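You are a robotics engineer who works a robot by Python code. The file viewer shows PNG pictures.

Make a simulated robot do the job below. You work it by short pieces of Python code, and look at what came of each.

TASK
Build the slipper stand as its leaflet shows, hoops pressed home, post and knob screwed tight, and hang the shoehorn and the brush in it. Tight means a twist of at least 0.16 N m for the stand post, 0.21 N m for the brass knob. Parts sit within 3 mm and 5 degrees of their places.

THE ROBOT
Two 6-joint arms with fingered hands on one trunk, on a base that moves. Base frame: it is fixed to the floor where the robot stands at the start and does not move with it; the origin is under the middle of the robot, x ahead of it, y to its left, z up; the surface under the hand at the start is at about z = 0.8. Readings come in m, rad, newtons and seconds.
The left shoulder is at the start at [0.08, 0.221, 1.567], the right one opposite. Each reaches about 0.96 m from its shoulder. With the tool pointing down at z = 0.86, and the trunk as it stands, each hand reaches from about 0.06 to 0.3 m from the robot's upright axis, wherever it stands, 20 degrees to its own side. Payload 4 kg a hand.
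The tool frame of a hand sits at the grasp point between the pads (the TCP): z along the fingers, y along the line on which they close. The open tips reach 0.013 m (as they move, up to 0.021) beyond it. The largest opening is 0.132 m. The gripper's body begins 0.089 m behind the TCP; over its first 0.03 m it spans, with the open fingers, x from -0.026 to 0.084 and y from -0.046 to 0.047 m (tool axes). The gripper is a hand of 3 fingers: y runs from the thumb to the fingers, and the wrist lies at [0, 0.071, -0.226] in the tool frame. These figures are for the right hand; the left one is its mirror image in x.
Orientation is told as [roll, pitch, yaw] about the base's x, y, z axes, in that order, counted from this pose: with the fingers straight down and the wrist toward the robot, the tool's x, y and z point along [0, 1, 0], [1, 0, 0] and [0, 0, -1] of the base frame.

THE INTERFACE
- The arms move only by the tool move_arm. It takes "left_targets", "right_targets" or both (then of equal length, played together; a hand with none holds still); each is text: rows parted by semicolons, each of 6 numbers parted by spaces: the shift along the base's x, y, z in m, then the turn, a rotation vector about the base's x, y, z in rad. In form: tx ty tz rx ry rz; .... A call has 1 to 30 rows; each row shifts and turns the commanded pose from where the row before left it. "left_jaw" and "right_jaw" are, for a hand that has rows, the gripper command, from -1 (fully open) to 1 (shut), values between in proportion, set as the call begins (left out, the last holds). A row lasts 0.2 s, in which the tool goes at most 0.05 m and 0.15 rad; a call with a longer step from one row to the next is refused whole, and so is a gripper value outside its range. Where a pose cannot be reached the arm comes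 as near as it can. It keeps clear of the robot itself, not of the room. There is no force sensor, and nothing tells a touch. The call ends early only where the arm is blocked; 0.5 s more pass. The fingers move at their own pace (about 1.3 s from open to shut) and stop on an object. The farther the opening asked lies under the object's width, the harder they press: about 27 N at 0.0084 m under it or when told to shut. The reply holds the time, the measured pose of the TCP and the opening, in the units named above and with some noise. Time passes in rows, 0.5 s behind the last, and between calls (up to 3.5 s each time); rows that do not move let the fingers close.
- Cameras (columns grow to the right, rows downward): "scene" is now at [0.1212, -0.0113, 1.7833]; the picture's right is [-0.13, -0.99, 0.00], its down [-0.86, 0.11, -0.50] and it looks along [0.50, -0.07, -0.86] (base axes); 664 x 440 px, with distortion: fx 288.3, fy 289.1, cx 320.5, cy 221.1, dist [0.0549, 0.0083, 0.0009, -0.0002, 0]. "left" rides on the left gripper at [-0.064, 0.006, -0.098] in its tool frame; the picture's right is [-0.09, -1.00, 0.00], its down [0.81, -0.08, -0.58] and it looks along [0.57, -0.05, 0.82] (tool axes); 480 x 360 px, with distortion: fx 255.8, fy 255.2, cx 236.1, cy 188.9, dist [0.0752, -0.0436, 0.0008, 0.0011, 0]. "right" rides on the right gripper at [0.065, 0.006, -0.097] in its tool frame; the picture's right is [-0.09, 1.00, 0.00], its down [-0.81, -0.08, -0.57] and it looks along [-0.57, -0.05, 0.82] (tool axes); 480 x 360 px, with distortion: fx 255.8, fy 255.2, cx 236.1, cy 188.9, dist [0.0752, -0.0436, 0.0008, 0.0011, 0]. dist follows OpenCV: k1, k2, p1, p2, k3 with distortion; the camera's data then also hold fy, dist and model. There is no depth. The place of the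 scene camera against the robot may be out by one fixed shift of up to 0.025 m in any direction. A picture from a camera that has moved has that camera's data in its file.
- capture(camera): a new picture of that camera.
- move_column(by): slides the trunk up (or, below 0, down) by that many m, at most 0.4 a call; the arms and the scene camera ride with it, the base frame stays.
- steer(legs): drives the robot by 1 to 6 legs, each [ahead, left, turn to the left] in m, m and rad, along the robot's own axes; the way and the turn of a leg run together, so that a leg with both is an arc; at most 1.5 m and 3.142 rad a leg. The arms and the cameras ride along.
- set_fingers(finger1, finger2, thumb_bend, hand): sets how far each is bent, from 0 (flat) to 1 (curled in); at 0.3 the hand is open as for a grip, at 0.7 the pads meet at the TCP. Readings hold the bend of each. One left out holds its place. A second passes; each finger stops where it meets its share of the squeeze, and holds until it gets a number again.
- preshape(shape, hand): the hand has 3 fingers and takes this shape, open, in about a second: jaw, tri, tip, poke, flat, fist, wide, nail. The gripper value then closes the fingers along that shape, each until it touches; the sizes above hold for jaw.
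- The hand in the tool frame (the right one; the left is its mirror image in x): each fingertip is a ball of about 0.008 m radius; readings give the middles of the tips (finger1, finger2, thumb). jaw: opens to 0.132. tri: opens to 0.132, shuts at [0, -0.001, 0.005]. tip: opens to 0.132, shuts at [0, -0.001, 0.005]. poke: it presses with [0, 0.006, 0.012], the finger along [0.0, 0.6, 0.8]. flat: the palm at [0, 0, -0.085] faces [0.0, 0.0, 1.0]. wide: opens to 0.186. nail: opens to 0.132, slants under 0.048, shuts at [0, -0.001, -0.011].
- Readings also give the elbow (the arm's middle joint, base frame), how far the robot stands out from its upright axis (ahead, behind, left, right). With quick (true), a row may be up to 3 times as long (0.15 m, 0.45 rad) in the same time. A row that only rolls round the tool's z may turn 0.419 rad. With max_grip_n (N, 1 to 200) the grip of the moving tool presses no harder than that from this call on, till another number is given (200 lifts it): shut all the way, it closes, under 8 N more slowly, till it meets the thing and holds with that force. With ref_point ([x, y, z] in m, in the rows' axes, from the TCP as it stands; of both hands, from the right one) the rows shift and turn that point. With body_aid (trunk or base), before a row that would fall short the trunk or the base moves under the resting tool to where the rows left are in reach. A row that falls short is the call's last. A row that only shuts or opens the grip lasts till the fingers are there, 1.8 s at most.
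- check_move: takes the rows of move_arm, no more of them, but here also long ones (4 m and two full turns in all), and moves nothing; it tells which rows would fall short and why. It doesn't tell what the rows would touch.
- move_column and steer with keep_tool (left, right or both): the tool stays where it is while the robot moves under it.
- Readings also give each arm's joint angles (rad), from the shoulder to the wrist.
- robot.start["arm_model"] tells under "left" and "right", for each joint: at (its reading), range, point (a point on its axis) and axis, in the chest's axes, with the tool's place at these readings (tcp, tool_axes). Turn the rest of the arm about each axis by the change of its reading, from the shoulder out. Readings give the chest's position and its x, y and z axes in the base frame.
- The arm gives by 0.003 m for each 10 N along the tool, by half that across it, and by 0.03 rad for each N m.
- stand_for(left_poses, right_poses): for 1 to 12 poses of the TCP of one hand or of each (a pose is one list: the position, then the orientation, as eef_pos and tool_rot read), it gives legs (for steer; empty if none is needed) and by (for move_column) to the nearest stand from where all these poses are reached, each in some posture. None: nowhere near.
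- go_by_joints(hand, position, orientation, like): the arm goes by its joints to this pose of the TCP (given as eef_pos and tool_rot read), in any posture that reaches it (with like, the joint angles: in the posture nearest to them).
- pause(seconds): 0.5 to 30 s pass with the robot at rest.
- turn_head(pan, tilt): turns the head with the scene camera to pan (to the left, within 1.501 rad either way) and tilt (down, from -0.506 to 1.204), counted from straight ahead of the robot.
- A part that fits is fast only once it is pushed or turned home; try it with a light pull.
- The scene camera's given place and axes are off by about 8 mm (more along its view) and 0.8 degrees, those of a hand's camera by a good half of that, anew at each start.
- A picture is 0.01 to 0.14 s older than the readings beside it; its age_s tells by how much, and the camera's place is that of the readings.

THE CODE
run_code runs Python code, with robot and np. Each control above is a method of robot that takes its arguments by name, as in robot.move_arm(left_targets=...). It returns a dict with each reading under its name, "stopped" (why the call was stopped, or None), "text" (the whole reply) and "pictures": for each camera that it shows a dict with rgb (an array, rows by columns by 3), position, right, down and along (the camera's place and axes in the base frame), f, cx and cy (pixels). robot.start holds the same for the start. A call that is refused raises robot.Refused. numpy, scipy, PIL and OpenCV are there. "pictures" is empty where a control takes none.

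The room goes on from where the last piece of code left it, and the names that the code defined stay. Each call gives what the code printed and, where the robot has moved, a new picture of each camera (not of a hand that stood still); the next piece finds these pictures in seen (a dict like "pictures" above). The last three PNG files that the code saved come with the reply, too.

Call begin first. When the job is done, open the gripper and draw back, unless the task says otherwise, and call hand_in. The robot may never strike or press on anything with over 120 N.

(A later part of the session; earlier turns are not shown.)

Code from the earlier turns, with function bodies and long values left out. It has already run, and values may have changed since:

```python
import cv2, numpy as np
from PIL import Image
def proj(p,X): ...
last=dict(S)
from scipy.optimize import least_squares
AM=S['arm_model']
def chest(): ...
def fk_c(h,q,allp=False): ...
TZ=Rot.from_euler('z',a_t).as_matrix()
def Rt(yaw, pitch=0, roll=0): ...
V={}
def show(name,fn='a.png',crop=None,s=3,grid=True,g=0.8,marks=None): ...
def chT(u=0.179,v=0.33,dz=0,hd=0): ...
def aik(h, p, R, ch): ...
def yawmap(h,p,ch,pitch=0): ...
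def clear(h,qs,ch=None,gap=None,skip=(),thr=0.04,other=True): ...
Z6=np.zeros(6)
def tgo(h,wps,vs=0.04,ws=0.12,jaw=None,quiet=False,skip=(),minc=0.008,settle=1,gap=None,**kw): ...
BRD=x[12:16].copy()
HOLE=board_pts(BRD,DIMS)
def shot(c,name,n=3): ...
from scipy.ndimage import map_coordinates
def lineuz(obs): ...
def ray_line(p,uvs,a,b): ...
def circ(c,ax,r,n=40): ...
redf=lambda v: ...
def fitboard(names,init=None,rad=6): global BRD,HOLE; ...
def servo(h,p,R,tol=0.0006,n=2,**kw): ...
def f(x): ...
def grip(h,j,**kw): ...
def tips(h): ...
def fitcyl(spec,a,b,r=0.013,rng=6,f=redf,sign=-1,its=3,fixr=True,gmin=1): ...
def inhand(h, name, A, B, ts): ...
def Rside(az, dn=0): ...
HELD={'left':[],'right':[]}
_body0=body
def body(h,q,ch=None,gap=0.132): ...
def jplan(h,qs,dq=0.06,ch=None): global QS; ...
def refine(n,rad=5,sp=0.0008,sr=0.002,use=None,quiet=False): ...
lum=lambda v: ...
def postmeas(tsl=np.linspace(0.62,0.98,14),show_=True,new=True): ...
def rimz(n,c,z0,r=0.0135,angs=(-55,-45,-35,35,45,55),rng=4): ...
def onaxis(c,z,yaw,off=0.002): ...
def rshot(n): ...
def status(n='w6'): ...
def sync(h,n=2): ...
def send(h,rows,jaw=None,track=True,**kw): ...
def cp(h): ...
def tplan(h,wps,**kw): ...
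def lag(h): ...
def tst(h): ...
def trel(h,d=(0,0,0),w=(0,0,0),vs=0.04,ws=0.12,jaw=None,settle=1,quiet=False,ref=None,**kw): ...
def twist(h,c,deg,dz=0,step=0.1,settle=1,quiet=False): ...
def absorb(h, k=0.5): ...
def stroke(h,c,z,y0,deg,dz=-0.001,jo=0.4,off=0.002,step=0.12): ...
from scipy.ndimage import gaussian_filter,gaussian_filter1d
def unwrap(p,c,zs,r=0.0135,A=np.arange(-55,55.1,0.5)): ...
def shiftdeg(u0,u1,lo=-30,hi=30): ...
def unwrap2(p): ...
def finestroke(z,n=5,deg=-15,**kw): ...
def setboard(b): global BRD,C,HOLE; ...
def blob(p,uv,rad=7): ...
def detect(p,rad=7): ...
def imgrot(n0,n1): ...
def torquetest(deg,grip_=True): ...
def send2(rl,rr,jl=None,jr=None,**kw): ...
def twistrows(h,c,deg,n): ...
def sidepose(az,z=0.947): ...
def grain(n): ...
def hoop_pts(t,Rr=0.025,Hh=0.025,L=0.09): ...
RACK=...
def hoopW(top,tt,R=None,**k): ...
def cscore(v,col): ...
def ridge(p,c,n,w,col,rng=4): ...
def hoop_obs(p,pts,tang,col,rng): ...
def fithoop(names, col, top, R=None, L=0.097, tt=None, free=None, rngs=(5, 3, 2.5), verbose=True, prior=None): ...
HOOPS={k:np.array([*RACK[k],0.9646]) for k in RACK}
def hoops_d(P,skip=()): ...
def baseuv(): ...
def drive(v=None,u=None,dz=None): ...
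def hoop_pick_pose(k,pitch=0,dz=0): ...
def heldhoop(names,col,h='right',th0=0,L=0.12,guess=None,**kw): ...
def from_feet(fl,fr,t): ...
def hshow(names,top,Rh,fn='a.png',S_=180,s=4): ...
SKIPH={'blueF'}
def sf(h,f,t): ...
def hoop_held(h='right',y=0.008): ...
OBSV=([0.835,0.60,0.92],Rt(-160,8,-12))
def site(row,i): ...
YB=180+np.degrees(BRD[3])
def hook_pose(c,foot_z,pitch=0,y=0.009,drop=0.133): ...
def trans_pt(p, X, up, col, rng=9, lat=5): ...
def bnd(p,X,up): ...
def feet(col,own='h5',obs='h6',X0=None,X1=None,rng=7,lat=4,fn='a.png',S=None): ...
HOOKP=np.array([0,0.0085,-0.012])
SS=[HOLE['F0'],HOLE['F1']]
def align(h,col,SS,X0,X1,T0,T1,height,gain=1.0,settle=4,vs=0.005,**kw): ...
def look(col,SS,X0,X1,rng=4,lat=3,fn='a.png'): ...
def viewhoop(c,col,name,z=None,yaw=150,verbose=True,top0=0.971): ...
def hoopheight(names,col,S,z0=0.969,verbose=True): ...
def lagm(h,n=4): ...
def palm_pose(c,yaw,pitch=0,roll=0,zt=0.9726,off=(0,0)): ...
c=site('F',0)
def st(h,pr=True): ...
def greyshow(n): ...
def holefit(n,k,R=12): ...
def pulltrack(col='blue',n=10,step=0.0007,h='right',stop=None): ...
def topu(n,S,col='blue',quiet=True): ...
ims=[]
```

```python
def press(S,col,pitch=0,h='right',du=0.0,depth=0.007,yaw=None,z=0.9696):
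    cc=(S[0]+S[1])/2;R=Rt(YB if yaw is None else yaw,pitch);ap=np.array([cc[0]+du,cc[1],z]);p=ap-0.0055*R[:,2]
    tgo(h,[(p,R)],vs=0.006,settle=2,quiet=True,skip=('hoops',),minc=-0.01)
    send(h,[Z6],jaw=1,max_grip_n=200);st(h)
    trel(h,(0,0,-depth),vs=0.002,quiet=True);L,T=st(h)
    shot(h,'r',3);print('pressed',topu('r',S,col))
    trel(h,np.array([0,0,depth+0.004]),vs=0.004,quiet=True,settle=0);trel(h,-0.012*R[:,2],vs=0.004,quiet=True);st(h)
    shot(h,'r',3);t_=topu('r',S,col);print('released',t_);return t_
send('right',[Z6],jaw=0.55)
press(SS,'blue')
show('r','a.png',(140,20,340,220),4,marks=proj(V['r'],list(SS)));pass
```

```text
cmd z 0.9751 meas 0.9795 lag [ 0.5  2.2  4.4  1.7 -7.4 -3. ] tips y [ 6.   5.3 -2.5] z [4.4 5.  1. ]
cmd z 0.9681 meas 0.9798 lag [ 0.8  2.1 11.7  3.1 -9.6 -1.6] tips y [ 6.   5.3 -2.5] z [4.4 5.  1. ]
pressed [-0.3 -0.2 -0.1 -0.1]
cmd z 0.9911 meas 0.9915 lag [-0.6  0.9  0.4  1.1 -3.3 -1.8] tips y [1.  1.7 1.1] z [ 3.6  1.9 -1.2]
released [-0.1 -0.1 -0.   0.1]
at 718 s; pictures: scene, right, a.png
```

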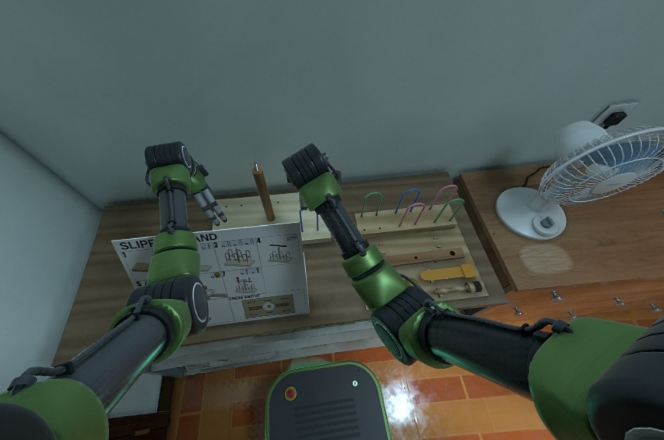

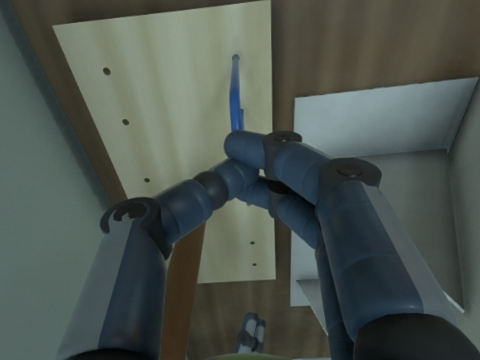

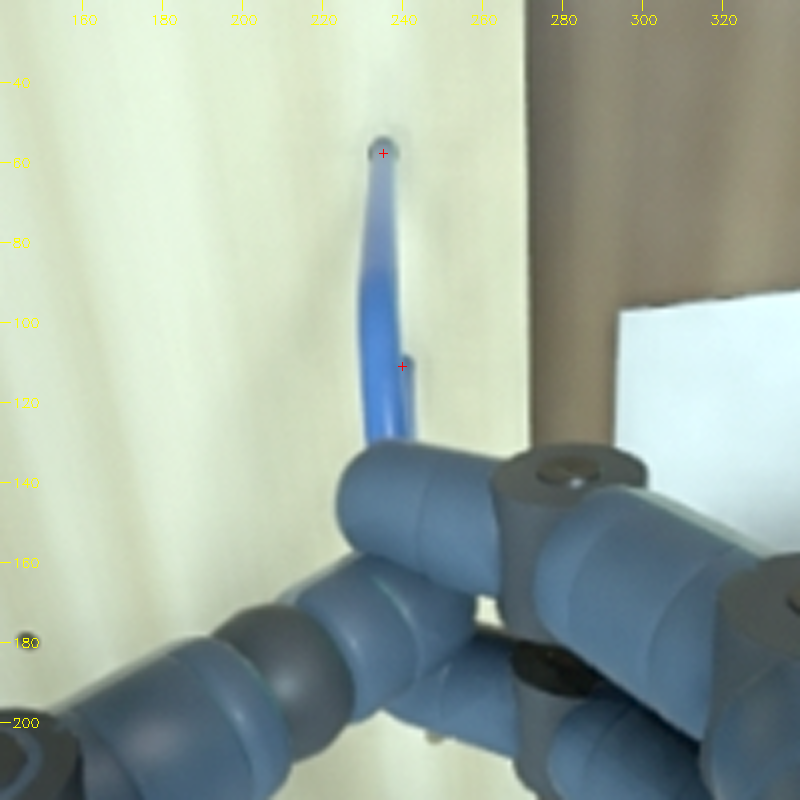

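```python
HOOPS['F0']=np.r_[site('F',0)[:2],0.9696]
tgo('right',[([c[0],c[1],1.03],Rt(YB)),([0.76,0.24,1.06],Rt(YB))],vs=0.02,quiet=True,minc=0.0)
send('right',[Z6],jaw=0.5)
STATES=[(0.62,0.6),(0.66,0.66),(0.7,0.7),(0.78,0.65),(0.82,0.3),(0.86,0.0)]
ims=[]
for f_,t_ in STATES:
    sf('right',f_,t_);n='fs%.2f'%f_;shot('right',n,2);ims.append(show(n,None,(0,80,480,360),2,grid=True))
Image.fromarray(np.vstack([np.hstack(ims[0:2]),np.hstack(ims[2:4])])).save('a.png');Image.fromarray(np.hstack(ims[4:6])).save('b.png')
```

```text
tips [[0.0122, 0.0228, 0.0053], [-0.0118, 0.0218, 0.0046], [0.0003, -0.0246, 0.0043]] [0.62, 0.62, 0.6] 0.0334
  tips [[0.0116, 0.0148, 0.0046], [-0.0118, 0.0137, 0.0045], [0.0, -0.0155, 0.0038]] [0.66, 0.66, 0.66] 0.0174
  tips [[0.0121, 0.0086, 0.0042], [-0.0121, 0.0079, 0.0045], [-0.0002, -0.0088, 0.0038]] [0.7, 0.7, 0.7] 0.0058
  tips [[0.0119, -0.0058, -0.0048], [-0.0115, -0.0047, -0.0045], [-0.0002, -0.0168, 0.004]] [0.78, 0.78, 0.65] 0.0042
  tips [[0.0117, -0.011, -0.0118], [-0.0125, -0.0113, -0.0122], [0.0006, -0.075, 0.0037]] [0.82, 0.82, 0.29] 0.0525
  tips [[0.0121, -0.0147, -0.0171], [-0.0117, -0.0148, -0.0185], [0.0001, -0.1041, -0.0146]] [0.86, 0.86, 0.07] 0.075
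at 728 s; pictures: scene, right, a.png, b.png
```

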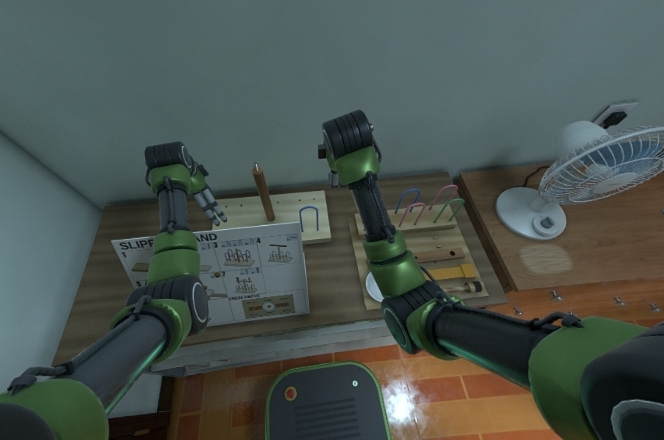

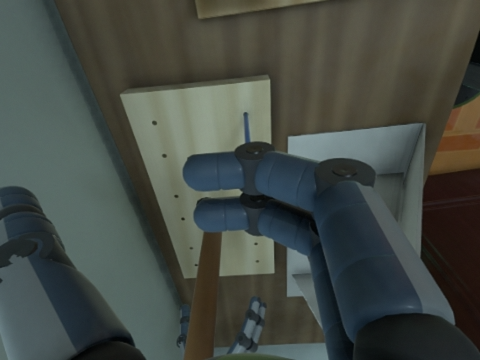

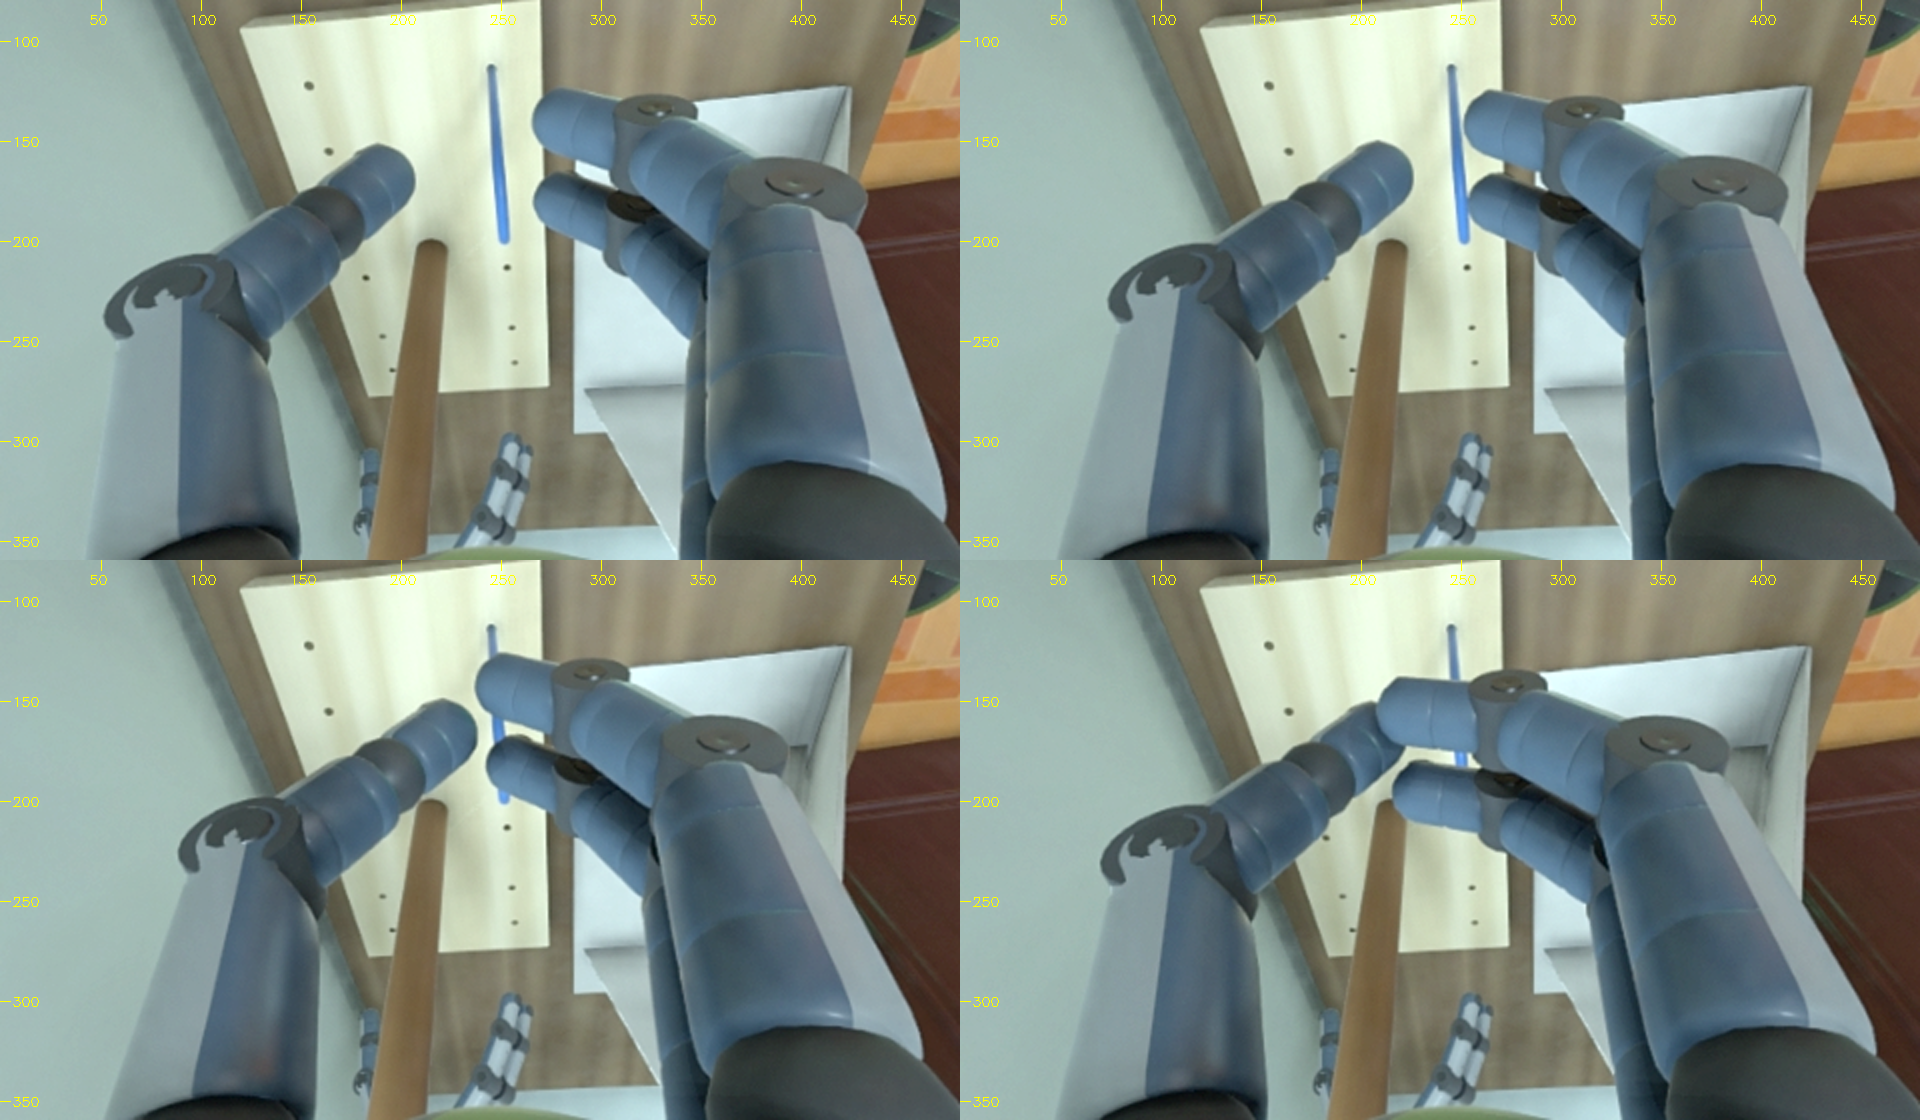

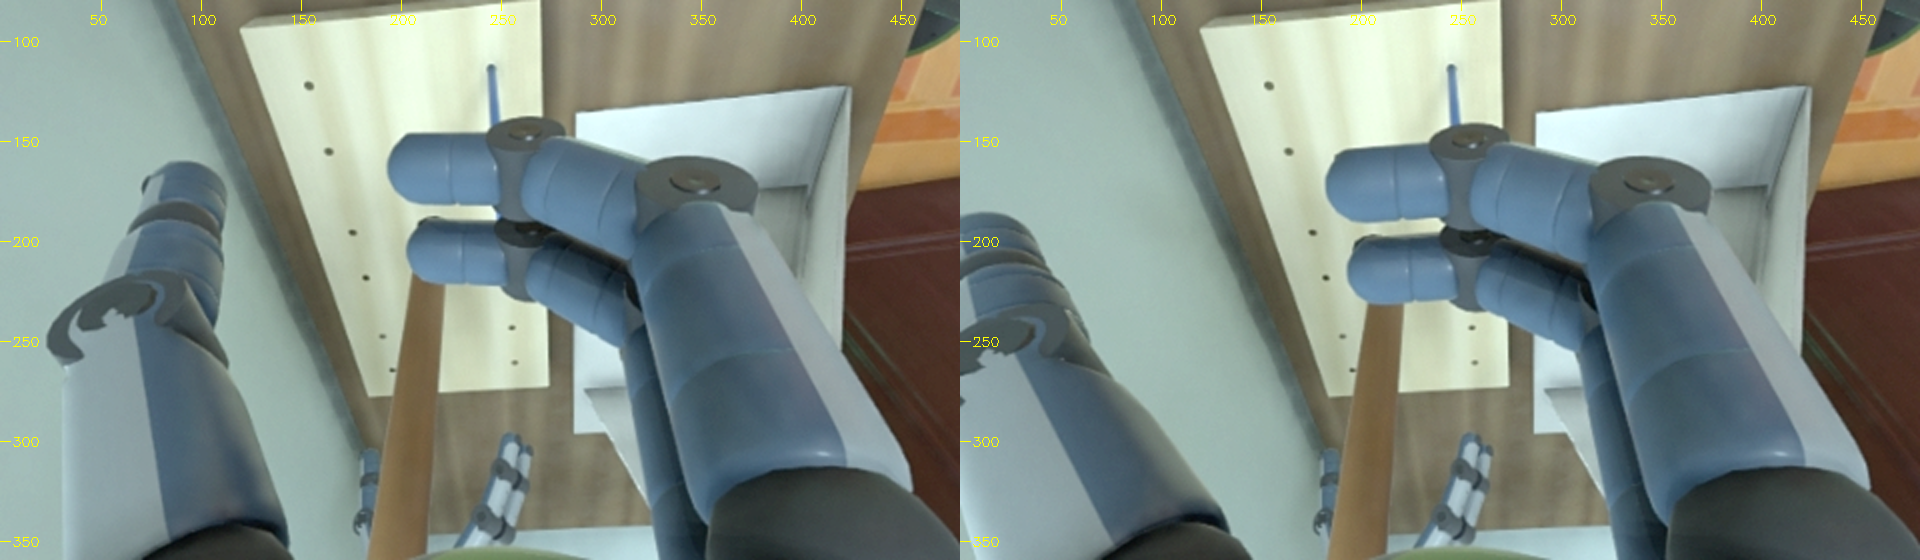

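```python
sf('right',0.62,0.6)
p=V['fs0.70'];t,R=p['tool']
def bp(px,xpl):
    # back-project a pixel onto the tool plane x=xpl
    f=lambda a:proj(p,[t+R@np.array([xpl,a[0],a[1]])])[0]-px
    return least_squares(f,[0,-0.02],x_scale=0.001).x
FD={0.62:((328,134),(397.5,171.5)),0.66:((312,134.5),(380,171)),0.70:((295.5,136),(362,170.5)),0.78:((274,142),(353,170.5)),0.82:((263,146),(347.5,170.5)),0.86:((254.5,149.5),(344,170.5))}
TD={0.6:((164,191),(82.5,225)),0.66:((183.5,188),(104,219)),0.7:((195,186.5),(119,215)),0.3:((87,192),(55,237))}
FT={0.62:(0.0223,0.005),0.66:(0.0143,0.0046),0.70:(0.0082,0.0044),0.78:(-0.0052,-0.0047),0.82:(-0.0111,-0.012),0.86:(-0.0148,-0.0178)};TT={0.6:(-0.0246,0.0043),0.66:(-0.0155,0.0038),0.7:(-0.0088,0.0038),0.3:(-0.075,0.004)}
FM={k:np.array([FT[k],bp(np.array(v[0]),0.021),bp(np.array(v[1]),0.0225)]) for k,v in FD.items()}
TM={k:np.array([TT[k],bp(np.array(v[0]),0.0),bp(np.array(v[1]),0.012)]) for k,v in TD.items()}
for D in(FM,TM):
    for k,v in D.items(): print(k,(v*1000).round(1).tolist(),(np.linalg.norm(np.diff(v,axis=0),axis=1)*1000).round(1))
print('PIP r',(bp(np.array((393.5,172)),0.0225)-FM[0.7][2])*1000,'DIP r',(bp(np.array((314.5,135)),0.021)-FM[0.7][1])*1000,'MP r',(bp(np.array((89,226)),0.012)-TM[0.7][2])*1000)
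print('base of finger outer edge',bp(np.array((461,335)),0.012)*1000,bp(np.array((345,345)),0.012)*1000,'thumb',bp(np.array((52,358)),0)*1000,bp(np.array((157,355)),0)*1000)
```

```text
tips [[0.0124, 0.0205, 0.0054], [-0.0125, 0.021, 0.0056], [-0.0001, -0.0264, 0.0044]] [0.62, 0.62, 0.59] 0.034
0.62 [[22.3, 5.0], [36.1, -14.0], [45.6, -46.3]] [23.5 33.6]
0.66 [[14.3, 4.6], [30.3, -13.1], [41.4, -45.3]] [23.8 34.1]
0.7 [[8.2, 4.4], [23.9, -13.0], [36.9, -44.3]] [23.4 33.9]
0.78 [[-5.2, -4.7], [15.0, -16.7], [34.6, -43.9]] [23.5 33.5]
0.82 [[-11.1, -12.0], [10.5, -19.3], [33.1, -43.6]] [22.8 33.2]
0.86 [[-14.8, -17.8], [7.2, -21.6], [32.2, -43.5]] [22.3 33.3]
0.6 [[-24.6, 4.3], [-34.8, -13.6], [-50.2, -47.0]] [20.6 36.8]
0.66 [[-15.5, 3.8], [-26.1, -12.4], [-44.2, -44.8]] [19.3 37.2]
0.7 [[-8.8, 3.8], [-20.8, -11.9], [-39.8, -43.4]] [19.7 36.8]
0.3 [[-75.0, 4.0], [-72.5, -9.3], [-56.4, -51.6]] [13.5 45.3]
PIP r [ 7.5684 -2.0661] DIP r [ 7.1809 -0.753 ] MP r [-7.9524 -4.3796]
base of finger outer edge [ 40.0872 -84.9625] [ 19.3707 -85.9341] thumb [-45.8581 -80.6384] [-20.2145 -81.172 ]
at 730 s; pictures: scene, right
```

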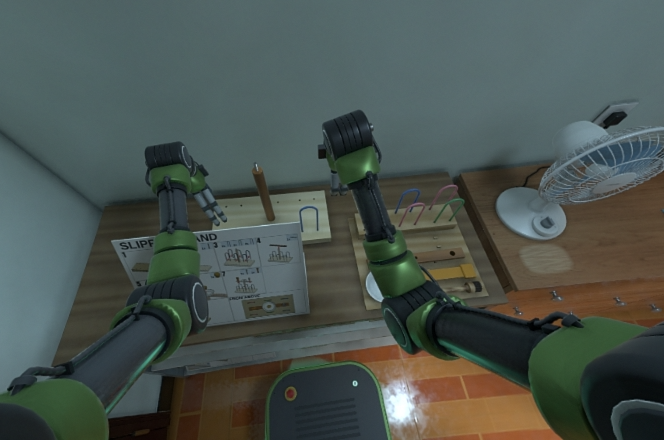

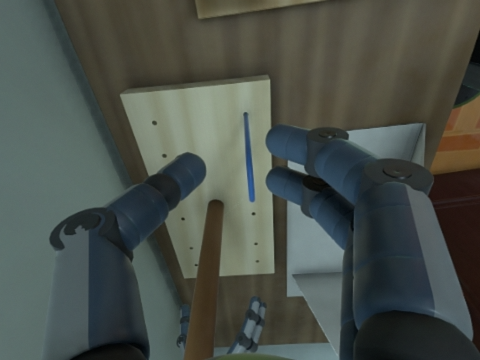

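```python
def interp(D,b):
    ks=sorted(D);A=np.array([D[k] for k in ks]);b=np.clip(b,ks[0],ks[-1]);return np.array([[np.interp(b,ks,A[:,i,j]) for j in range(2)] for i in range(3)])
FM[0.3]=np.array([[0.0745,0.005],[0.068,-0.018],[0.058,-0.051]]);TM[0.3]=np.array([[-0.075,0.004],[-0.07,-0.016],[-0.059,-0.052]])
HS={'right':None,'left':None}   # (finger bend, thumb bend) override for planning
def handspheres(h,f,t):
    out=[];sx=1 if h=='right' else -1
    def cap_(a,b,ra,rb,n,nm):
        for s in np.linspace(0,1,n): out.append((np.array(a)+(np.array(b)-a)*s,ra+(rb-ra)*s,nm))
    F=interp(FM,f);T=interp(TM,t)
    for x in(0.012,-0.012):
        P=[np.r_[x,v] for v in F]+[np.array([x,0.03,-0.092])]
        cap_(P[0],P[1],0.008,0.0085,4,'ftip');cap_(P[1],P[2],0.009,0.010,5,'fmid');cap_(P[2],P[3],0.0105,0.012,6,'fprox')
    P=[np.r_[0,v] for v in T]+[np.array([0,-0.032,-0.092])]
    cap_(P[0],P[1],0.0085,0.009,4,'ttip');cap_(P[1],P[2],0.01,0.012,5,'tmid');cap_(P[2],P[3],0.012,0.013,6,'tprox')
    for x in(-0.016,0,0.016):
        for y in(-0.035,-0.012,0.012,0.036):
            for z in(-0.097,-0.112,-0.127): out.append((np.array([x,y,z]),0.012,'palm'))
    cap_([sx*0.068,0.006,-0.105],[sx*0.05,0.006,-0.13],0.025,0.025,2,'cam')
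    return out
def body(h,q,ch=None,gap=0.132):
    out=[b for b in _body0(h,q,ch,gap) if b[2] in('upper','elbow','fore','wrist','flange')]
    c,C=ch or chest();p,R=fk_c(h,q);p=TZ.T@(c+C@p);R=TZ.T@C@R
    if HS[h] is not None: f,t=HS[h]
    elif abs(gap-last[h+'_finger_gap'])<1e-9: b=last[h+'_bend'];f,t=min(b[:2]),b[2]
    else: f=t=np.interp(gap,[0,0.0135,0.028,0.132],[0.7,0.66,0.62,0.3])
    return out+[(p+R@x,r,n) for x,r,n in handspheres(h,f,t)]+[(p+R@np.array(x),r,'held') for x,r in HELD[h]]
def testpose(h,p,R,bv,dz,f,t,skip=('board',)):
    ch=chT(0.183,bv,dz);q,e,m=aik(h,p,R,ch)
    if e>1e-3: return 'unreach'
    HS[h]=(f,t);cl=clear(h,[q],ch,other=False,thr=0.03,skip=skip);HS[h]=None
    return 'm%.2f el%.2f '%(m,q[3])+' '.join('%s:%s %.0f'%(k,v[1],v[0]*1000) for k,v in cl.items())
def hookp(c,R,zap,hp=(0.008,-0.028)):
    return np.array([c[0],c[1],zap])-hp[0]*R[:,1]-hp[1]*R[:,2]
for nm,cc,yaw,pits,bvs in(('F1',site('F',1),YB-180,(-8,-12,-16),(0.36,0.42,0.48,0.55)),('B1',site('B',1),YB,(6,10,13),(0.36,0.42,0.48)),('B0',site('B',0),YB,(0,5),(0.33,)),('F2',site('F',2),YB,(0,5),(0.45,0.5)),('B2',site('B',2),YB,(0,5),(0.47,0.52))):
    for pit in pits:
        for bv in bvs:
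            R=Rt(yaw,pit);print(nm,pit,bv,'| hook',testpose('right',hookp(cc,R,0.9696-0.004),R,bv,-0.1,0.8,0.65),'| rel',testpose('right',hookp(cc,R,0.9696-0.004,(0.003,-0.028)),R,bv,-0.1,0.65,0.62),'| press',testpose('right',np.r_[cc[:2],0.9696]-0.0055*R[:,2],R,bv,-0.1,0.63,0.62))
for bv in(0.1,0.15,0.2,0.25,0.3): print(bv,yawmap('right',[0.775,0.119,0.935],chT(0.183,bv,-0.1),-10),yawmap('right',[0.775,0.119,1.05],chT(0.183,bv,-0.1),-10))
```

```text
F1 -8 0.36 | hook unreach | rel unreach | press unreach
F1 -8 0.42 | hook unreach | rel unreach | press unreach
F1 -8 0.48 | hook unreach | rel unreach | press unreach
F1 -8 0.55 | hook unreach | rel unreach | press unreach
F1 -12 0.36 | hook unreach | rel unreach | press unreach
F1 -12 0.42 | hook unreach | rel unreach | press unreach
F1 -12 0.48 | hook unreach | rel unreach | press unreach
F1 -12 0.55 | hook unreach | rel unreach | press unreach
F1 -16 0.36 | hook m0.00 el1.05 leaf:palm 22 post:fprox 19 | rel m0.01 el1.02 leaf:palm 26 post:fprox 7 | press unreach
F1 -16 0.42 | hook unreach | rel unreach | press unreach
F1 -16 0.48 | hook unreach | rel unreach | press unreach
F1 -16 0.55 | hook unreach | rel unreach | press unreach
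B1 6 0.36 | hook m0.18 el0.21 wall:tmid 21 post:wrist 6 | rel m0.38 el0.41 wall:tmid 23 post:fprox 3 | press m0.46 el0.66 wall:tmid 22 post:fprox 2
B1 6 0.42 | hook m0.37 el0.71 wall:tmid 21 post:wrist 6 | rel m0.36 el0.76 wall:tmid 23 post:fprox 3 | press m0.33 el0.89 wall:tmid 22 post:fprox 2
B1 6 0.48 | hook m0.24 el0.89 wall:tmid 21 post:wrist 6 | rel m0.24 el0.92 wall:tmid 23 post:fprox 3 | press m0.21 el1.04 wall:tmid 22 post:fprox 2
B1 10 0.36 | hook unreach | rel unreach | press m0.41 el0.45 wall:palm 18 post:fprox 6
B1 10 0.42 | hook m0.36 el0.57 wall:palm 16 post:wrist 13 | rel m0.35 el0.63 wall:palm 21 post:fprox 5 | press m0.31 el0.77 wall:palm 18 post:fprox 6
B1 10 0.48 | hook m0.23 el0.79 wall:palm 16 post:wrist 13 | rel m0.22 el0.83 wall:palm 21 post:fprox 5 | press m0.20 el0.94 wall:palm 18 post:fprox 6
B1 13 0.36 | hook unreach | rel unreach | press unreach
B1 13 0.42 | hook m0.35 el0.39 wall:palm 11 post:fprox 18 | rel m0.34 el0.50 wall:palm 16 post:fprox 6 | press m0.31 el0.66 wall:palm 11 post:fprox 8
B1 13 0.48 | hook m0.22 el0.69 wall:palm 11 post:fprox 18 | rel m0.22 el0.74 wall:palm 16 post:fprox 6 | press m0.20 el0.85 wall:palm 11 post:fprox 8
B0 0 0.33 | hook m0.32 el0.97 wall:tmid 25 | rel m0.32 el1.00 wall:tmid 27 | press m0.28 el1.13 
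B0 5 0.33 | hook m0.30 el0.87 wall:tmid 24 | rel m0.29 el0.91 wall:tmid 25 | press m0.26 el1.02 wall:tmid 25
F2 0 0.45 | hook m0.60 el1.21  | rel m0.60 el1.23  | press m0.56 el1.33 
F2 0 0.5 | hook m0.51 el1.34  | rel m0.51 el1.36  | press m0.47 el1.46 
F2 5 0.45 | hook m0.57 el1.15  | rel m0.57 el1.17  | press m0.53 el1.26 
F2 5 0.5 | hook m0.47 el1.29  | rel m0.48 el1.31  | press m0.44 el1.40 
B2 0 0.47 | hook m0.42 el0.46 wall:tmid 20 | rel m0.50 el0.53 wall:tmid 22 | press m0.52 el0.76 wall:tmid 25
B2 0 0.52 | hook m0.46 el0.75 wall:tmid 20 | rel m0.46 el0.79 wall:tmid 22 | press m0.41 el0.95 wall:tmid 25
B2 5 0.47 | hook unreach | rel unreach | press m0.50 el0.58 wall:tmid 20
B2 5 0.52 | hook m0.44 el0.60 wall:tmid 18 | rel m0.43 el0.66 wall:tmid 20 | press m0.38 el0.82 wall:tmid 20
0.1 ##.########......####### ##.######..........#####
0.15 ###########......####### #.#######..........#####
0.2 #.########.......####### #.######...........#####
0.25 #.#######........####### #.######...........#####
0.3 .########........####### .######...........######
at 730 s; pictures: none, as the robot has not moved
```

```python
cc=site('F',1)
print([ (np.round(r,2)) for r in AM['right']['range']] if 'range' in AM['right'] else AM['right'].keys())
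for h in('right','left'):
  for pit in(0,-5,-10):
    for dz in(-0.1,-0.05,0,0.05,0.1):
        s=''
        for bv in np.arange(0.1,0.75,0.05):
            R=Rt(YB-180,pit);ch=chT(0.183,bv,dz);ok=[]
            for P in(hookp(cc,R,0.9656),hookp(cc,R,1.02),np.r_[cc[:2],0.975]):
                q,e,m=aik(h,P,R,ch);ok.append(e<1e-3 and m>0.02 and q[3]>0.2)
            s+='#' if all(ok) else ('+' if any(ok) else '.')
        print(h,pit,dz,s)
```

```text
[array([-1.87,  1.87]), array([-1.15,  2.16]), array([0., 0.]), array([0.03, 2.57]), array([-2.86,  2.86]), array([-2.01,  2.01]), array([-3.,  3.])]
right 0 -0.1 .............
right 0 -0.05 ......+......
right 0 0 ......+++....
right 0 0.05 ........+++++
right 0 0.1 ...........+.
right -5 -0.1 ....+........
right -5 -0.05 ....+++......
right -5 0 .....+++++...
right -5 0.05 .......++++++
right -5 0.1 .........++++
right -10 -0.1 ...++........
right -10 -0.05 ....+++......
right -10 0 .....+#++++..
right -10 0.05 ......++##+++
right -10 0.1 .......++++++
left 0 -0.1 .........+...
left 0 -0.05 .........+...
left 0 0 +....++++....
left 0 0.05 +++++++......
left 0 0.1 ..++.........
left -5 -0.1 ..........+..
left -5 -0.05 ........++...
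left -5 0 +....++++....
left -5 0.05 ++++++++.....
left -5 0.1 ++++++.......
left -10 -0.1 ..........+..
left -10 -0.05 ........+++..
left -10 0 ++..++++#+...
left -10 0.05 #++++##++....
left -10 0.1 +++++++......
at 730 s; pictures: none, as the robot has not moved
```

```python
for pit in(-10,-14,-18,-22):
  for dz in(-0.05,0,0.015):
    for bv in(0.33,0.37,0.41,0.45,0.5):
        R=Rt(YB-180,pit)
        a=[testpose('right',P,R,bv,dz,f,0.65) for P,f in((hookp(cc,R,0.9656,(0.004,-0.033)),0.86),(hookp(cc,R,1.02),0.86),(np.r_[cc[:2],0.9696]-0.0055*R[:,2],0.64))]
        if 'unreach' not in a: print(pit,dz,bv,a)
print('rack')
for pit in(-10,-14,-18):
  for dz in(0,):
    for bv in(0.05,0.1,0.15,0.2,0.25,0.3,0.37):
        R=Rt(0,pit);k=RACK['greenB']
        a=[testpose('right',P,R,bv,dz,f,0.65,skip=('hoops',)) for P,f in((hookp(k,R,0.9606,(0.004,-0.033)),0.86),(hookp(k,R,1.02),0.86))]
        print(pit,dz,bv,a)
```

```text
-10 -0.05 0.33 ['m0.31 el0.35 post:wrist 7', 'm0.02 el0.81 post:fprox 19', 'm0.08 el0.73 post:fprox 6']
-10 0 0.41 ['m0.29 el0.51 post:wrist 7', 'm0.03 el0.91 post:fprox 19', 'm0.09 el0.82 post:fprox 6']
-10 0.015 0.41 ['m0.18 el0.21 post:wrist 7', 'm0.08 el0.84 post:fprox 19', 'm0.14 el0.75 post:fprox 6']
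-10 0.015 0.45 ['m0.27 el0.59 post:wrist 7', 'm0.02 el0.95 post:fprox 19', 'm0.08 el0.87 post:fprox 6']
-14 -0.05 0.33 ['m0.26 el0.59 post:fprox 15', 'm0.03 el0.91 leaf:palm 29 post:fprox 20', 'm0.08 el0.86 leaf:palm 25 post:fprox 10']
-14 0 0.37 ['m0.40 el0.43 post:fprox 15', 'm0.12 el0.87 leaf:palm 29 post:fprox 20', 'm0.17 el0.80 leaf:palm 25 post:fprox 10']
-14 0 0.41 ['m0.28 el0.68 post:fprox 15', 'm0.05 el1.00 leaf:palm 29 post:fprox 20', 'm0.10 el0.94 leaf:palm 25 post:fprox 10']
-14 0 0.45 ['m0.21 el0.82 post:fprox 15', 'm0.00 el1.09 leaf:palm 29 post:fprox 20', 'm0.05 el1.04 leaf:palm 25 post:fprox 10']
-14 0.015 0.41 ['m0.36 el0.56 post:fprox 15', 'm0.10 el0.94 leaf:palm 29 post:fprox 20', 'm0.15 el0.87 leaf:palm 25 post:fprox 10']
-14 0.015 0.45 ['m0.27 el0.73 post:fprox 15', 'm0.05 el1.04 leaf:palm 29 post:fprox 20', 'm0.10 el0.98 leaf:palm 25 post:fprox 10']
-14 0.015 0.5 ['m0.21 el0.86 post:fprox 15', 'm0.00 el1.13 post:fprox 20', 'm0.05 el1.08 leaf:palm 25 post:fprox 10']
-18 -0.05 0.33 ['m0.26 el0.73 leaf:palm 27 post:fprox 16', 'm0.06 el1.00 leaf:palm 25 post:fprox 21', 'm0.10 el0.96 leaf:palm 17 post:fprox 14']
-18 0 0.37 ['m0.38 el0.62 leaf:palm 27 post:fprox 16', 'm0.14 el0.96 leaf:palm 25 post:fprox 21', 'm0.19 el0.91 leaf:palm 17 post:fprox 14']
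-18 0 0.41 ['m0.29 el0.80 leaf:palm 27 post:fprox 16', 'm0.08 el1.08 leaf:palm 25 post:fprox 21', 'm0.13 el1.03 leaf:palm 17 post:fprox 14']
-18 0 0.45 ['m0.24 el0.92 leaf:palm 27 post:fprox 16', 'm0.04 el1.17 leaf:palm 25 post:fprox 21', 'm0.08 el1.13 leaf:palm 17 post:fprox 14']
-18 0.015 0.37 ['m0.45 el0.48 leaf:palm 27 post:fprox 16', 'm0.19 el0.90 leaf:palm 25 post:fprox 21', 'm0.24 el0.84 leaf:palm 17 post:fprox 14']
-18 0.015 0.41 ['m0.36 el0.71 leaf:palm 27 post:fprox 16', 'm0.13 el1.02 leaf:palm 25 post:fprox 21', 'm0.18 el0.98 leaf:palm 17 post:fprox 14']
-18 0.015 0.45 ['m0.29 el0.84 leaf:palm 27 post:fprox 16', 'm0.08 el1.12 leaf:palm 25 post:fprox 21', 'm0.13 el1.07 leaf:palm 17 post:fprox 14']
-18 0.015 0.5 ['m0.24 el0.95 leaf:palm 27 post:fprox 16', 'm0.04 el1.21 leaf:palm 25 post:fprox 21', 'm0.08 el1.16 leaf:palm 17 post:fprox 14']
-22 -0.05 0.33 ['m0.28 el0.83 leaf:flange 20 post:fprox 18', 'm0.09 el1.07 leaf:palm 20 post:fprox 23', 'm0.12 el1.05 leaf:palm 10 post:fmid 18']
-22 -0.05 0.37 ['m0.21 el0.98 leaf:flange 20 post:fprox 18', 'm0.03 el1.19 leaf:palm 20 post:fprox 23', 'm0.06 el1.17 leaf:palm 10 post:fmid 18']
-22 0 0.33 ['m0.46 el0.50 leaf:flange 20 post:fprox 18', 'm0.24 el0.90 leaf:palm 20 post:fprox 23', 'm0.29 el0.86 leaf:palm 10 post:fmid 18']
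-22 0 0.37 ['m0.39 el0.74 leaf:flange 20 post:fprox 18', 'm0.17 el1.04 leaf:palm 20 post:fprox 23', 'm0.22 el1.00 leaf:palm 10 post:fmid 18']
-22 0 0.41 ['m0.32 el0.89 leaf:flange 20 post:fprox 18', 'm0.12 el1.15 leaf:palm 20 post:fprox 23', 'm0.16 el1.11 leaf:palm 10 post:fmid 18']
-22 0 0.45 ['m0.27 el1.00 leaf:flange 20 post:fprox 18', 'm0.08 el1.23 leaf:palm 20 post:fprox 23', 'm0.12 el1.20 leaf:palm 10 post:fmid 18']
-22 0 0.5 ['m0.23 el1.09 leaf:flange 20 post:fprox 18', 'm0.04 el1.31 leaf:palm 20 post:fprox 23', 'm0.08 el1.29 leaf:palm 10 post:fmid 18']
-22 0.015 0.33 ['m0.18 el0.21 leaf:flange 20 post:fprox 18', 'm0.29 el0.83 leaf:palm 20 post:fprox 23', 'm0.34 el0.78 leaf:palm 10 post:fmid 18']
-22 0.015 0.37 ['m0.46 el0.64 leaf:flange 20 post:fprox 18', 'm0.22 el0.98 leaf:palm 20 post:fprox 23', 'm0.27 el0.94 leaf:palm 10 post:fmid 18']
-22 0.015 0.41 ['m0.38 el0.81 leaf:flange 20 post:fprox 18', 'm0.17 el1.09 leaf:palm 20 post:fprox 23', 'm0.21 el1.06 leaf:palm 10 post:fmid 18']
-22 0.015 0.45 ['m0.32 el0.93 leaf:flange 20 post:fprox 18', 'm0.13 el1.18 leaf:palm 20 post:fprox 23', 'm0.17 el1.15 leaf:palm 10 post:fmid 18']
-22 0.015 0.5 ['m0.28 el1.03 leaf:flange 20 post:fprox 18', 'm0.09 el1.27 leaf:palm 20 post:fprox 23', 'm0.13 el1.24 leaf:palm 10 post:fmid 18']
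rack
-10 0 0.05 ['unreach', 'm0.17 el0.57 ']
-10 0 0.1 ['unreach', 'm0.06 el0.80 ']
-10 0 0.15 ['m0.27 el0.51 ', 'unreach']
-10 0 0.2 ['m0.19 el0.68 ', 'unreach']
-10 0 0.25 ['m0.14 el0.77 ', 'unreach']
-10 0 0.3 ['m0.12 el0.82 ', 'unreach']
-10 0 0.37 ['m0.11 el0.82 ', 'unreach']
-14 0 0.05 ['unreach', 'm0.17 el0.72 ']
-14 0 0.1 ['m0.38 el0.45 ', 'm0.08 el0.90 ']
-14 0 0.15 ['m0.26 el0.69 ', 'm0.01 el1.03 ']
-14 0 0.2 ['m0.20 el0.81 ', 'unreach']
-14 0 0.25 ['m0.16 el0.88 ', 'unreach']
-14 0 0.3 ['m0.14 el0.92 ', 'unreach']
-14 0 0.37 ['m0.14 el0.93 ', 'unreach']
-18 0 0.05 ['unreach', 'm0.18 el0.84 ']
-18 0 0.1 ['m0.36 el0.64 ', 'm0.10 el0.99 ']
-18 0 0.15 ['m0.28 el0.81 ', 'm0.05 el1.10 ']
-18 0 0.2 ['m0.22 el0.91 ', 'm0.01 el1.18 ']
-18 0 0.25 ['m0.19 el0.98 ', 'unreach']
-18 0 0.3 ['m0.17 el1.01 ', 'unreach']
-18 0 0.37 ['m0.17 el1.02 ', 'unreach']
at 730 s; pictures: none, as the robot has not moved
```

```python
HK={0.78:(0.0085,-0.0128),0.82:(0.004,-0.017),0.86:(0.0007,-0.0205)}
def hookpose(c,zap,R,f=0.78):
    H=HK[f];return np.array([c[0],c[1],zap-0.016])-H[0]*R[:,1]-H[1]*R[:,2],R
def held_hoop(R,f=0.78,h='right'):
    global HOOKP
    H=HK[f];dn=R.T@np.array([0,0,-1.]);P=np.array([0,H[0],H[1]]);HOOKP=P-0.016*dn
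    HELD[h]=[(P+np.array([x,0,0])+z*dn,0.004) for x in(-0.025,0.025) for z in np.linspace(0.01,0.138,9)]
print('old HOOKP',HOOKP)
def left_up():
    p=cp('left')[0]
    tgo('left',[([p[0],p[1]+0.02,1.05],cp('left')[1]),([0.83,0.58,1.18],Rt(-150,0,-5))],vs=0.04,quiet=True)
def left_down(pose=None):
    pose=pose or OBSV
    tgo('left',[([0.83,pose[0][1]+0.01,1.16],Rt(-155,4,-8)),([pose[0][0],pose[0][1]+0.02,1.05],pose[1]),pose],vs=0.04,quiet=True,settle=2)
left_up()
drive(v=0.10)
k='blueB';R=Rt(180);P,_=hookpose(RACK[k],0.9646-0.004,R)
tgo('right',[([P[0],P[1],1.0],R)],vs=0.02,jaw=0.62,settle=3)
shot('right','r',3)
mk=np.vstack([proj(V['r'],hoopW(np.r_[RACK[kk],0.9646],np.linspace(-2,2,13),L=0.097)) for kk in('blueB','pinkF')])
show('r','a.png',(140,0,380,240),4,marks=mk);pass
```

```text
old HOOKP [ 0.      0.0085 -0.012 ]
base [0.182  0.1009 1.4671] heading 0.08
near {'hoops': (np.float64(0.024), 'ftip', 3)}
right t 736.7 uvz [0.7881 0.0044 0.9992] rpy [ -0.1  -0.2 179.6] gap 0.0254 lag [-0.3  0.1 -0.8  1.   4.  -6.3]
at 737 s; pictures: scene, right, left, a.png
```

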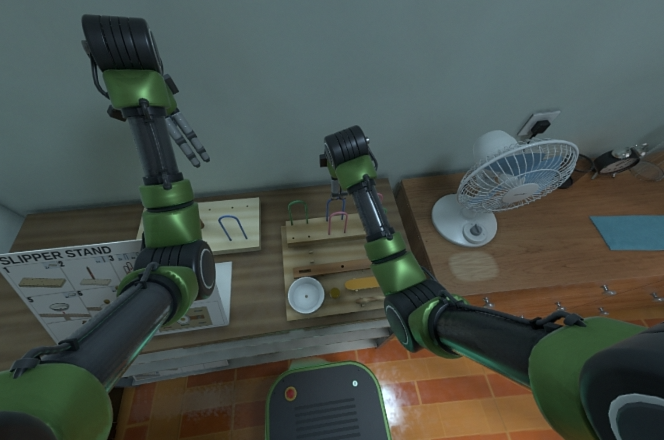

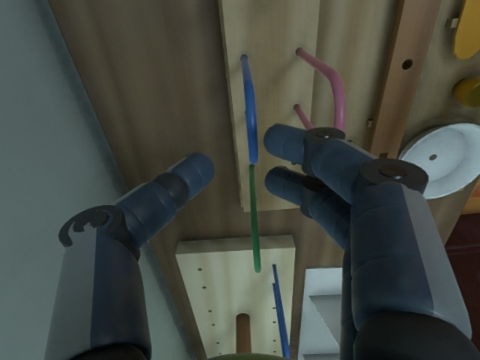

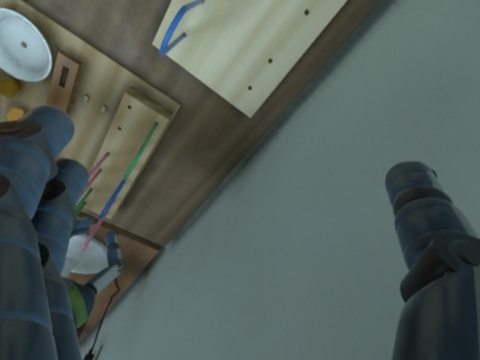

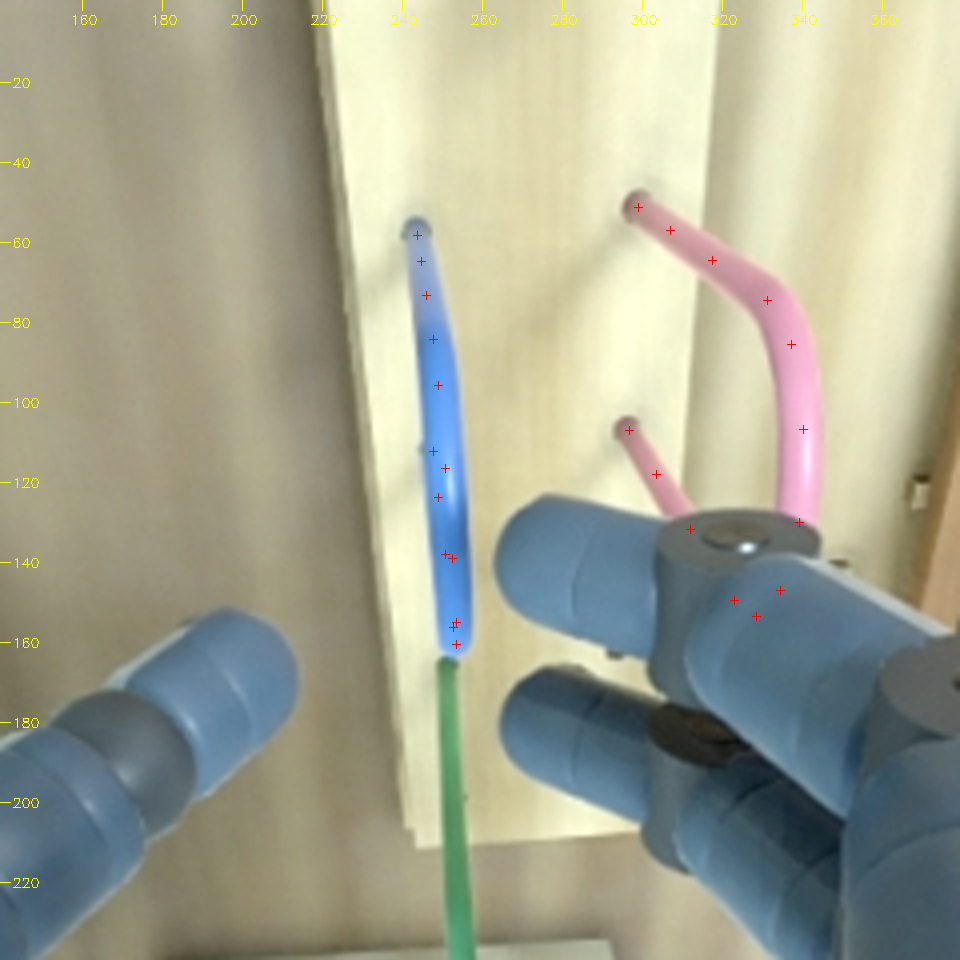

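```python
def held_hoop(R,f=0.78,h='right'):
    global HOOKP
    H=HK[f];dn=R.T@np.array([0,0,-1.]);P=np.array([0,H[0],H[1]]);HOOKP=P
    HELD[h]=[(P+np.array([x,0,0])+z*dn,0.004) for x in(-0.025,0.025) for z in np.linspace(0.01,0.138,9)]
def pickhoop(k,R,f=0.78,t0=0.62,t1=0.65,f0=0.64,back=0.0035,h='right',lift=0.06):
    P,_=hookpose(RACK[k],0.9646-0.003,R,f);n=R[:,1].copy();n[2]=0;n/=np.linalg.norm(n)
    SKIPH.add(k);P0=P+back*n
    tgo(h,[(np.r_[P0[:2],0.995],R)],vs=0.02,quiet=True,minc=0.0)
    sf(h,f0,t0)
    tgo(h,[(P0,R)],vs=0.012,minc=-0.003,settle=2)
    sf(h,0.74,t1 if t1<0.5 else 0.66);trel(h,P-P0,vs=0.004,quiet=True);sf(h,f,t1)
    shot(h,'k0',2)
    trel(h,(0,0,0.01),vs=0.004,quiet=True,settle=0);trel(h,(0,0,lift-0.01),vs=0.008,settle=2);tips(h)
    HOOPS.pop(k,None);held_hoop(R,f,h);shot(h,'k1',2);shot('left' if h=='right' else 'right','k2',2)
    Image.fromarray(np.hstack([show(x,None,(140,0,380,280),3) for x in('k0','k1')])).save('a.png')
pickhoop('blueB',Rt(180))
```

```text
tips [[0.0118, 0.0174, 0.005], [-0.0121, 0.0185, 0.005], [-0.0005, -0.0231, 0.0034]] [0.64, 0.64, 0.61] 0.0274
near {'hoops': (np.float64(0.004), 'fmid', 5)}
right t 740.2 uvz [0.7834 0.0051 0.9328] rpy [ -0.1  -0.2 179.6] gap 0.0274 lag [-1.4  0.8  0.   1.   4.  -6.3]
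  tips [[0.0117, 0.0016, -0.0004], [-0.0116, 0.0011, -0.0004], [-0.0001, -0.0167, 0.0038]] [0.74, 0.74, 0.66] 0.0057
  tips [[0.011, -0.0061, -0.0045], [-0.0123, -0.0046, -0.0047], [0.0, -0.0178, 0.0046]] [0.78, 0.78, 0.64] 0.0038
right t 746.4 uvz [0.7884 0.004  0.9928] rpy [ -0.1  -0.1 179.6] gap 0.0042 lag [ 0.1 -0.3  0.   1.   2.  -6.3]
  tips [[0.0121, -0.0023, -0.0013], [-0.012, 0.0001, -0.0038], [0.0, -0.0178, 0.0046]] [0.76, 0.75, 0.64] 0.0042
at 746 s; pictures: scene, right, a.png
```

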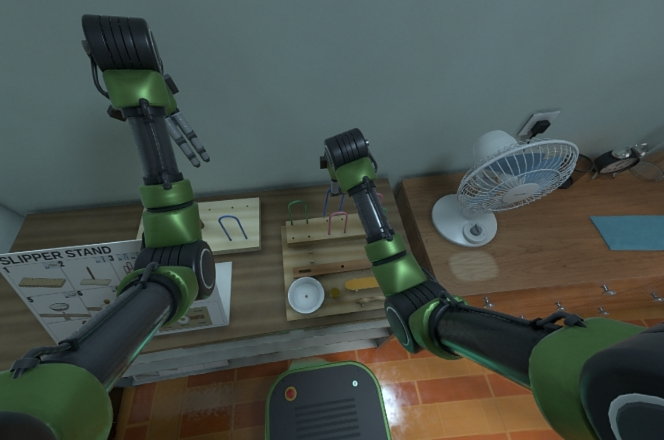

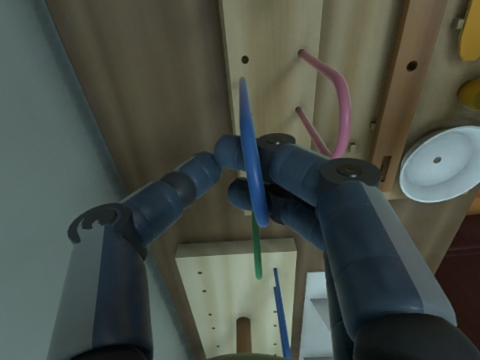

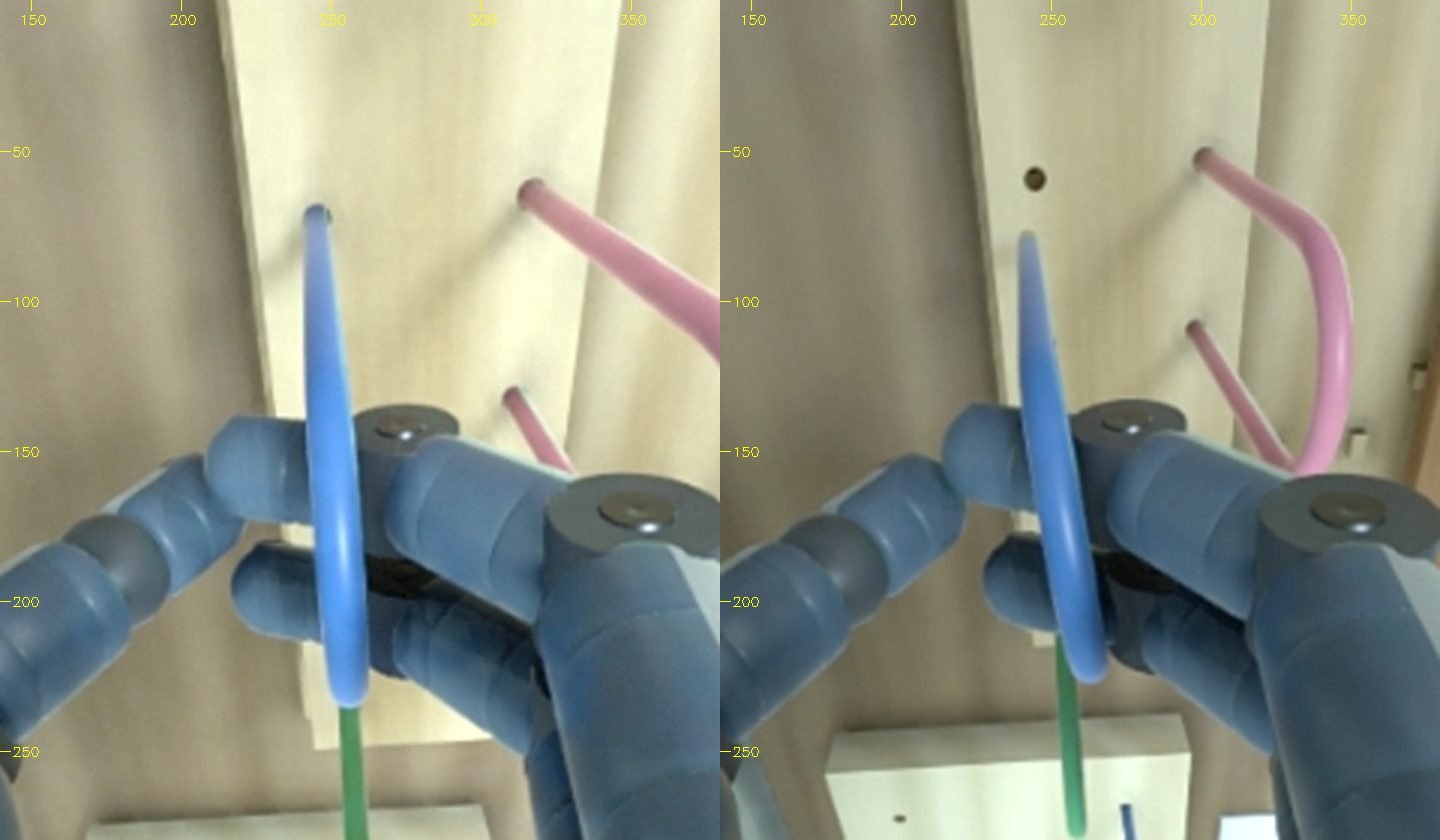

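```python
sf('right',0.79,0.65)
tgo('right',[(np.r_[cp('right')[0][:2],1.13],Rt(180))],vs=0.015,quiet=True);tips('right')
drive(v=0.33)
cB=site('B',0);SS=[HOLE['B0'],HOLE['B1']];R=Rt(YB)
def hang(c,zfoot,R,f=0.78): return hookpose(c,zfoot+0.156,R,f)
P,_=hang(cB,BRD[2]+0.025,R)
tgo('right',[(np.r_[P[0],0.26,1.13],R),(np.r_[P[:2],1.09],R),(P,R)],vs=0.015,settle=3);tips('right')
left_down()
shot('right','h5',3);shot('left','h6',3)
Image.fromarray(np.hstack([show('h5',None,None,2),show('h6',None,None,2)])).save('a.png')
```

```text
tips [[0.0114, -0.009, -0.0114], [-0.0112, -0.0124, -0.0095], [0.0001, -0.0193, 0.0041]] [0.81, 0.82, 0.64] 0.0068
  tips [[0.0114, -0.009, -0.0114], [-0.012, -0.0118, -0.0106], [0.0001, -0.0193, 0.0041]] [0.81, 0.82, 0.64] 0.0068
base [0.1835 0.3309 1.4667] heading -0.05
near {'wall': (np.float64(0.023), 'tmid', 6), 'board': (np.float64(0.023), 'held', 19)}
right t 758.4 uvz [0.8894 0.3141 0.9821] rpy [  0.2   0.1 179.1] gap 0.0068 lag [ 0.9 -0.2 -1.8 -3.  -1.   4.9]
  tips [[0.0114, -0.009, -0.0114], [-0.012, -0.0118, -0.0106], [0.0001, -0.0193, 0.0041]] [0.81, 0.82, 0.64] 0.0068
at 761 s; pictures: scene, right, left, a.png
```

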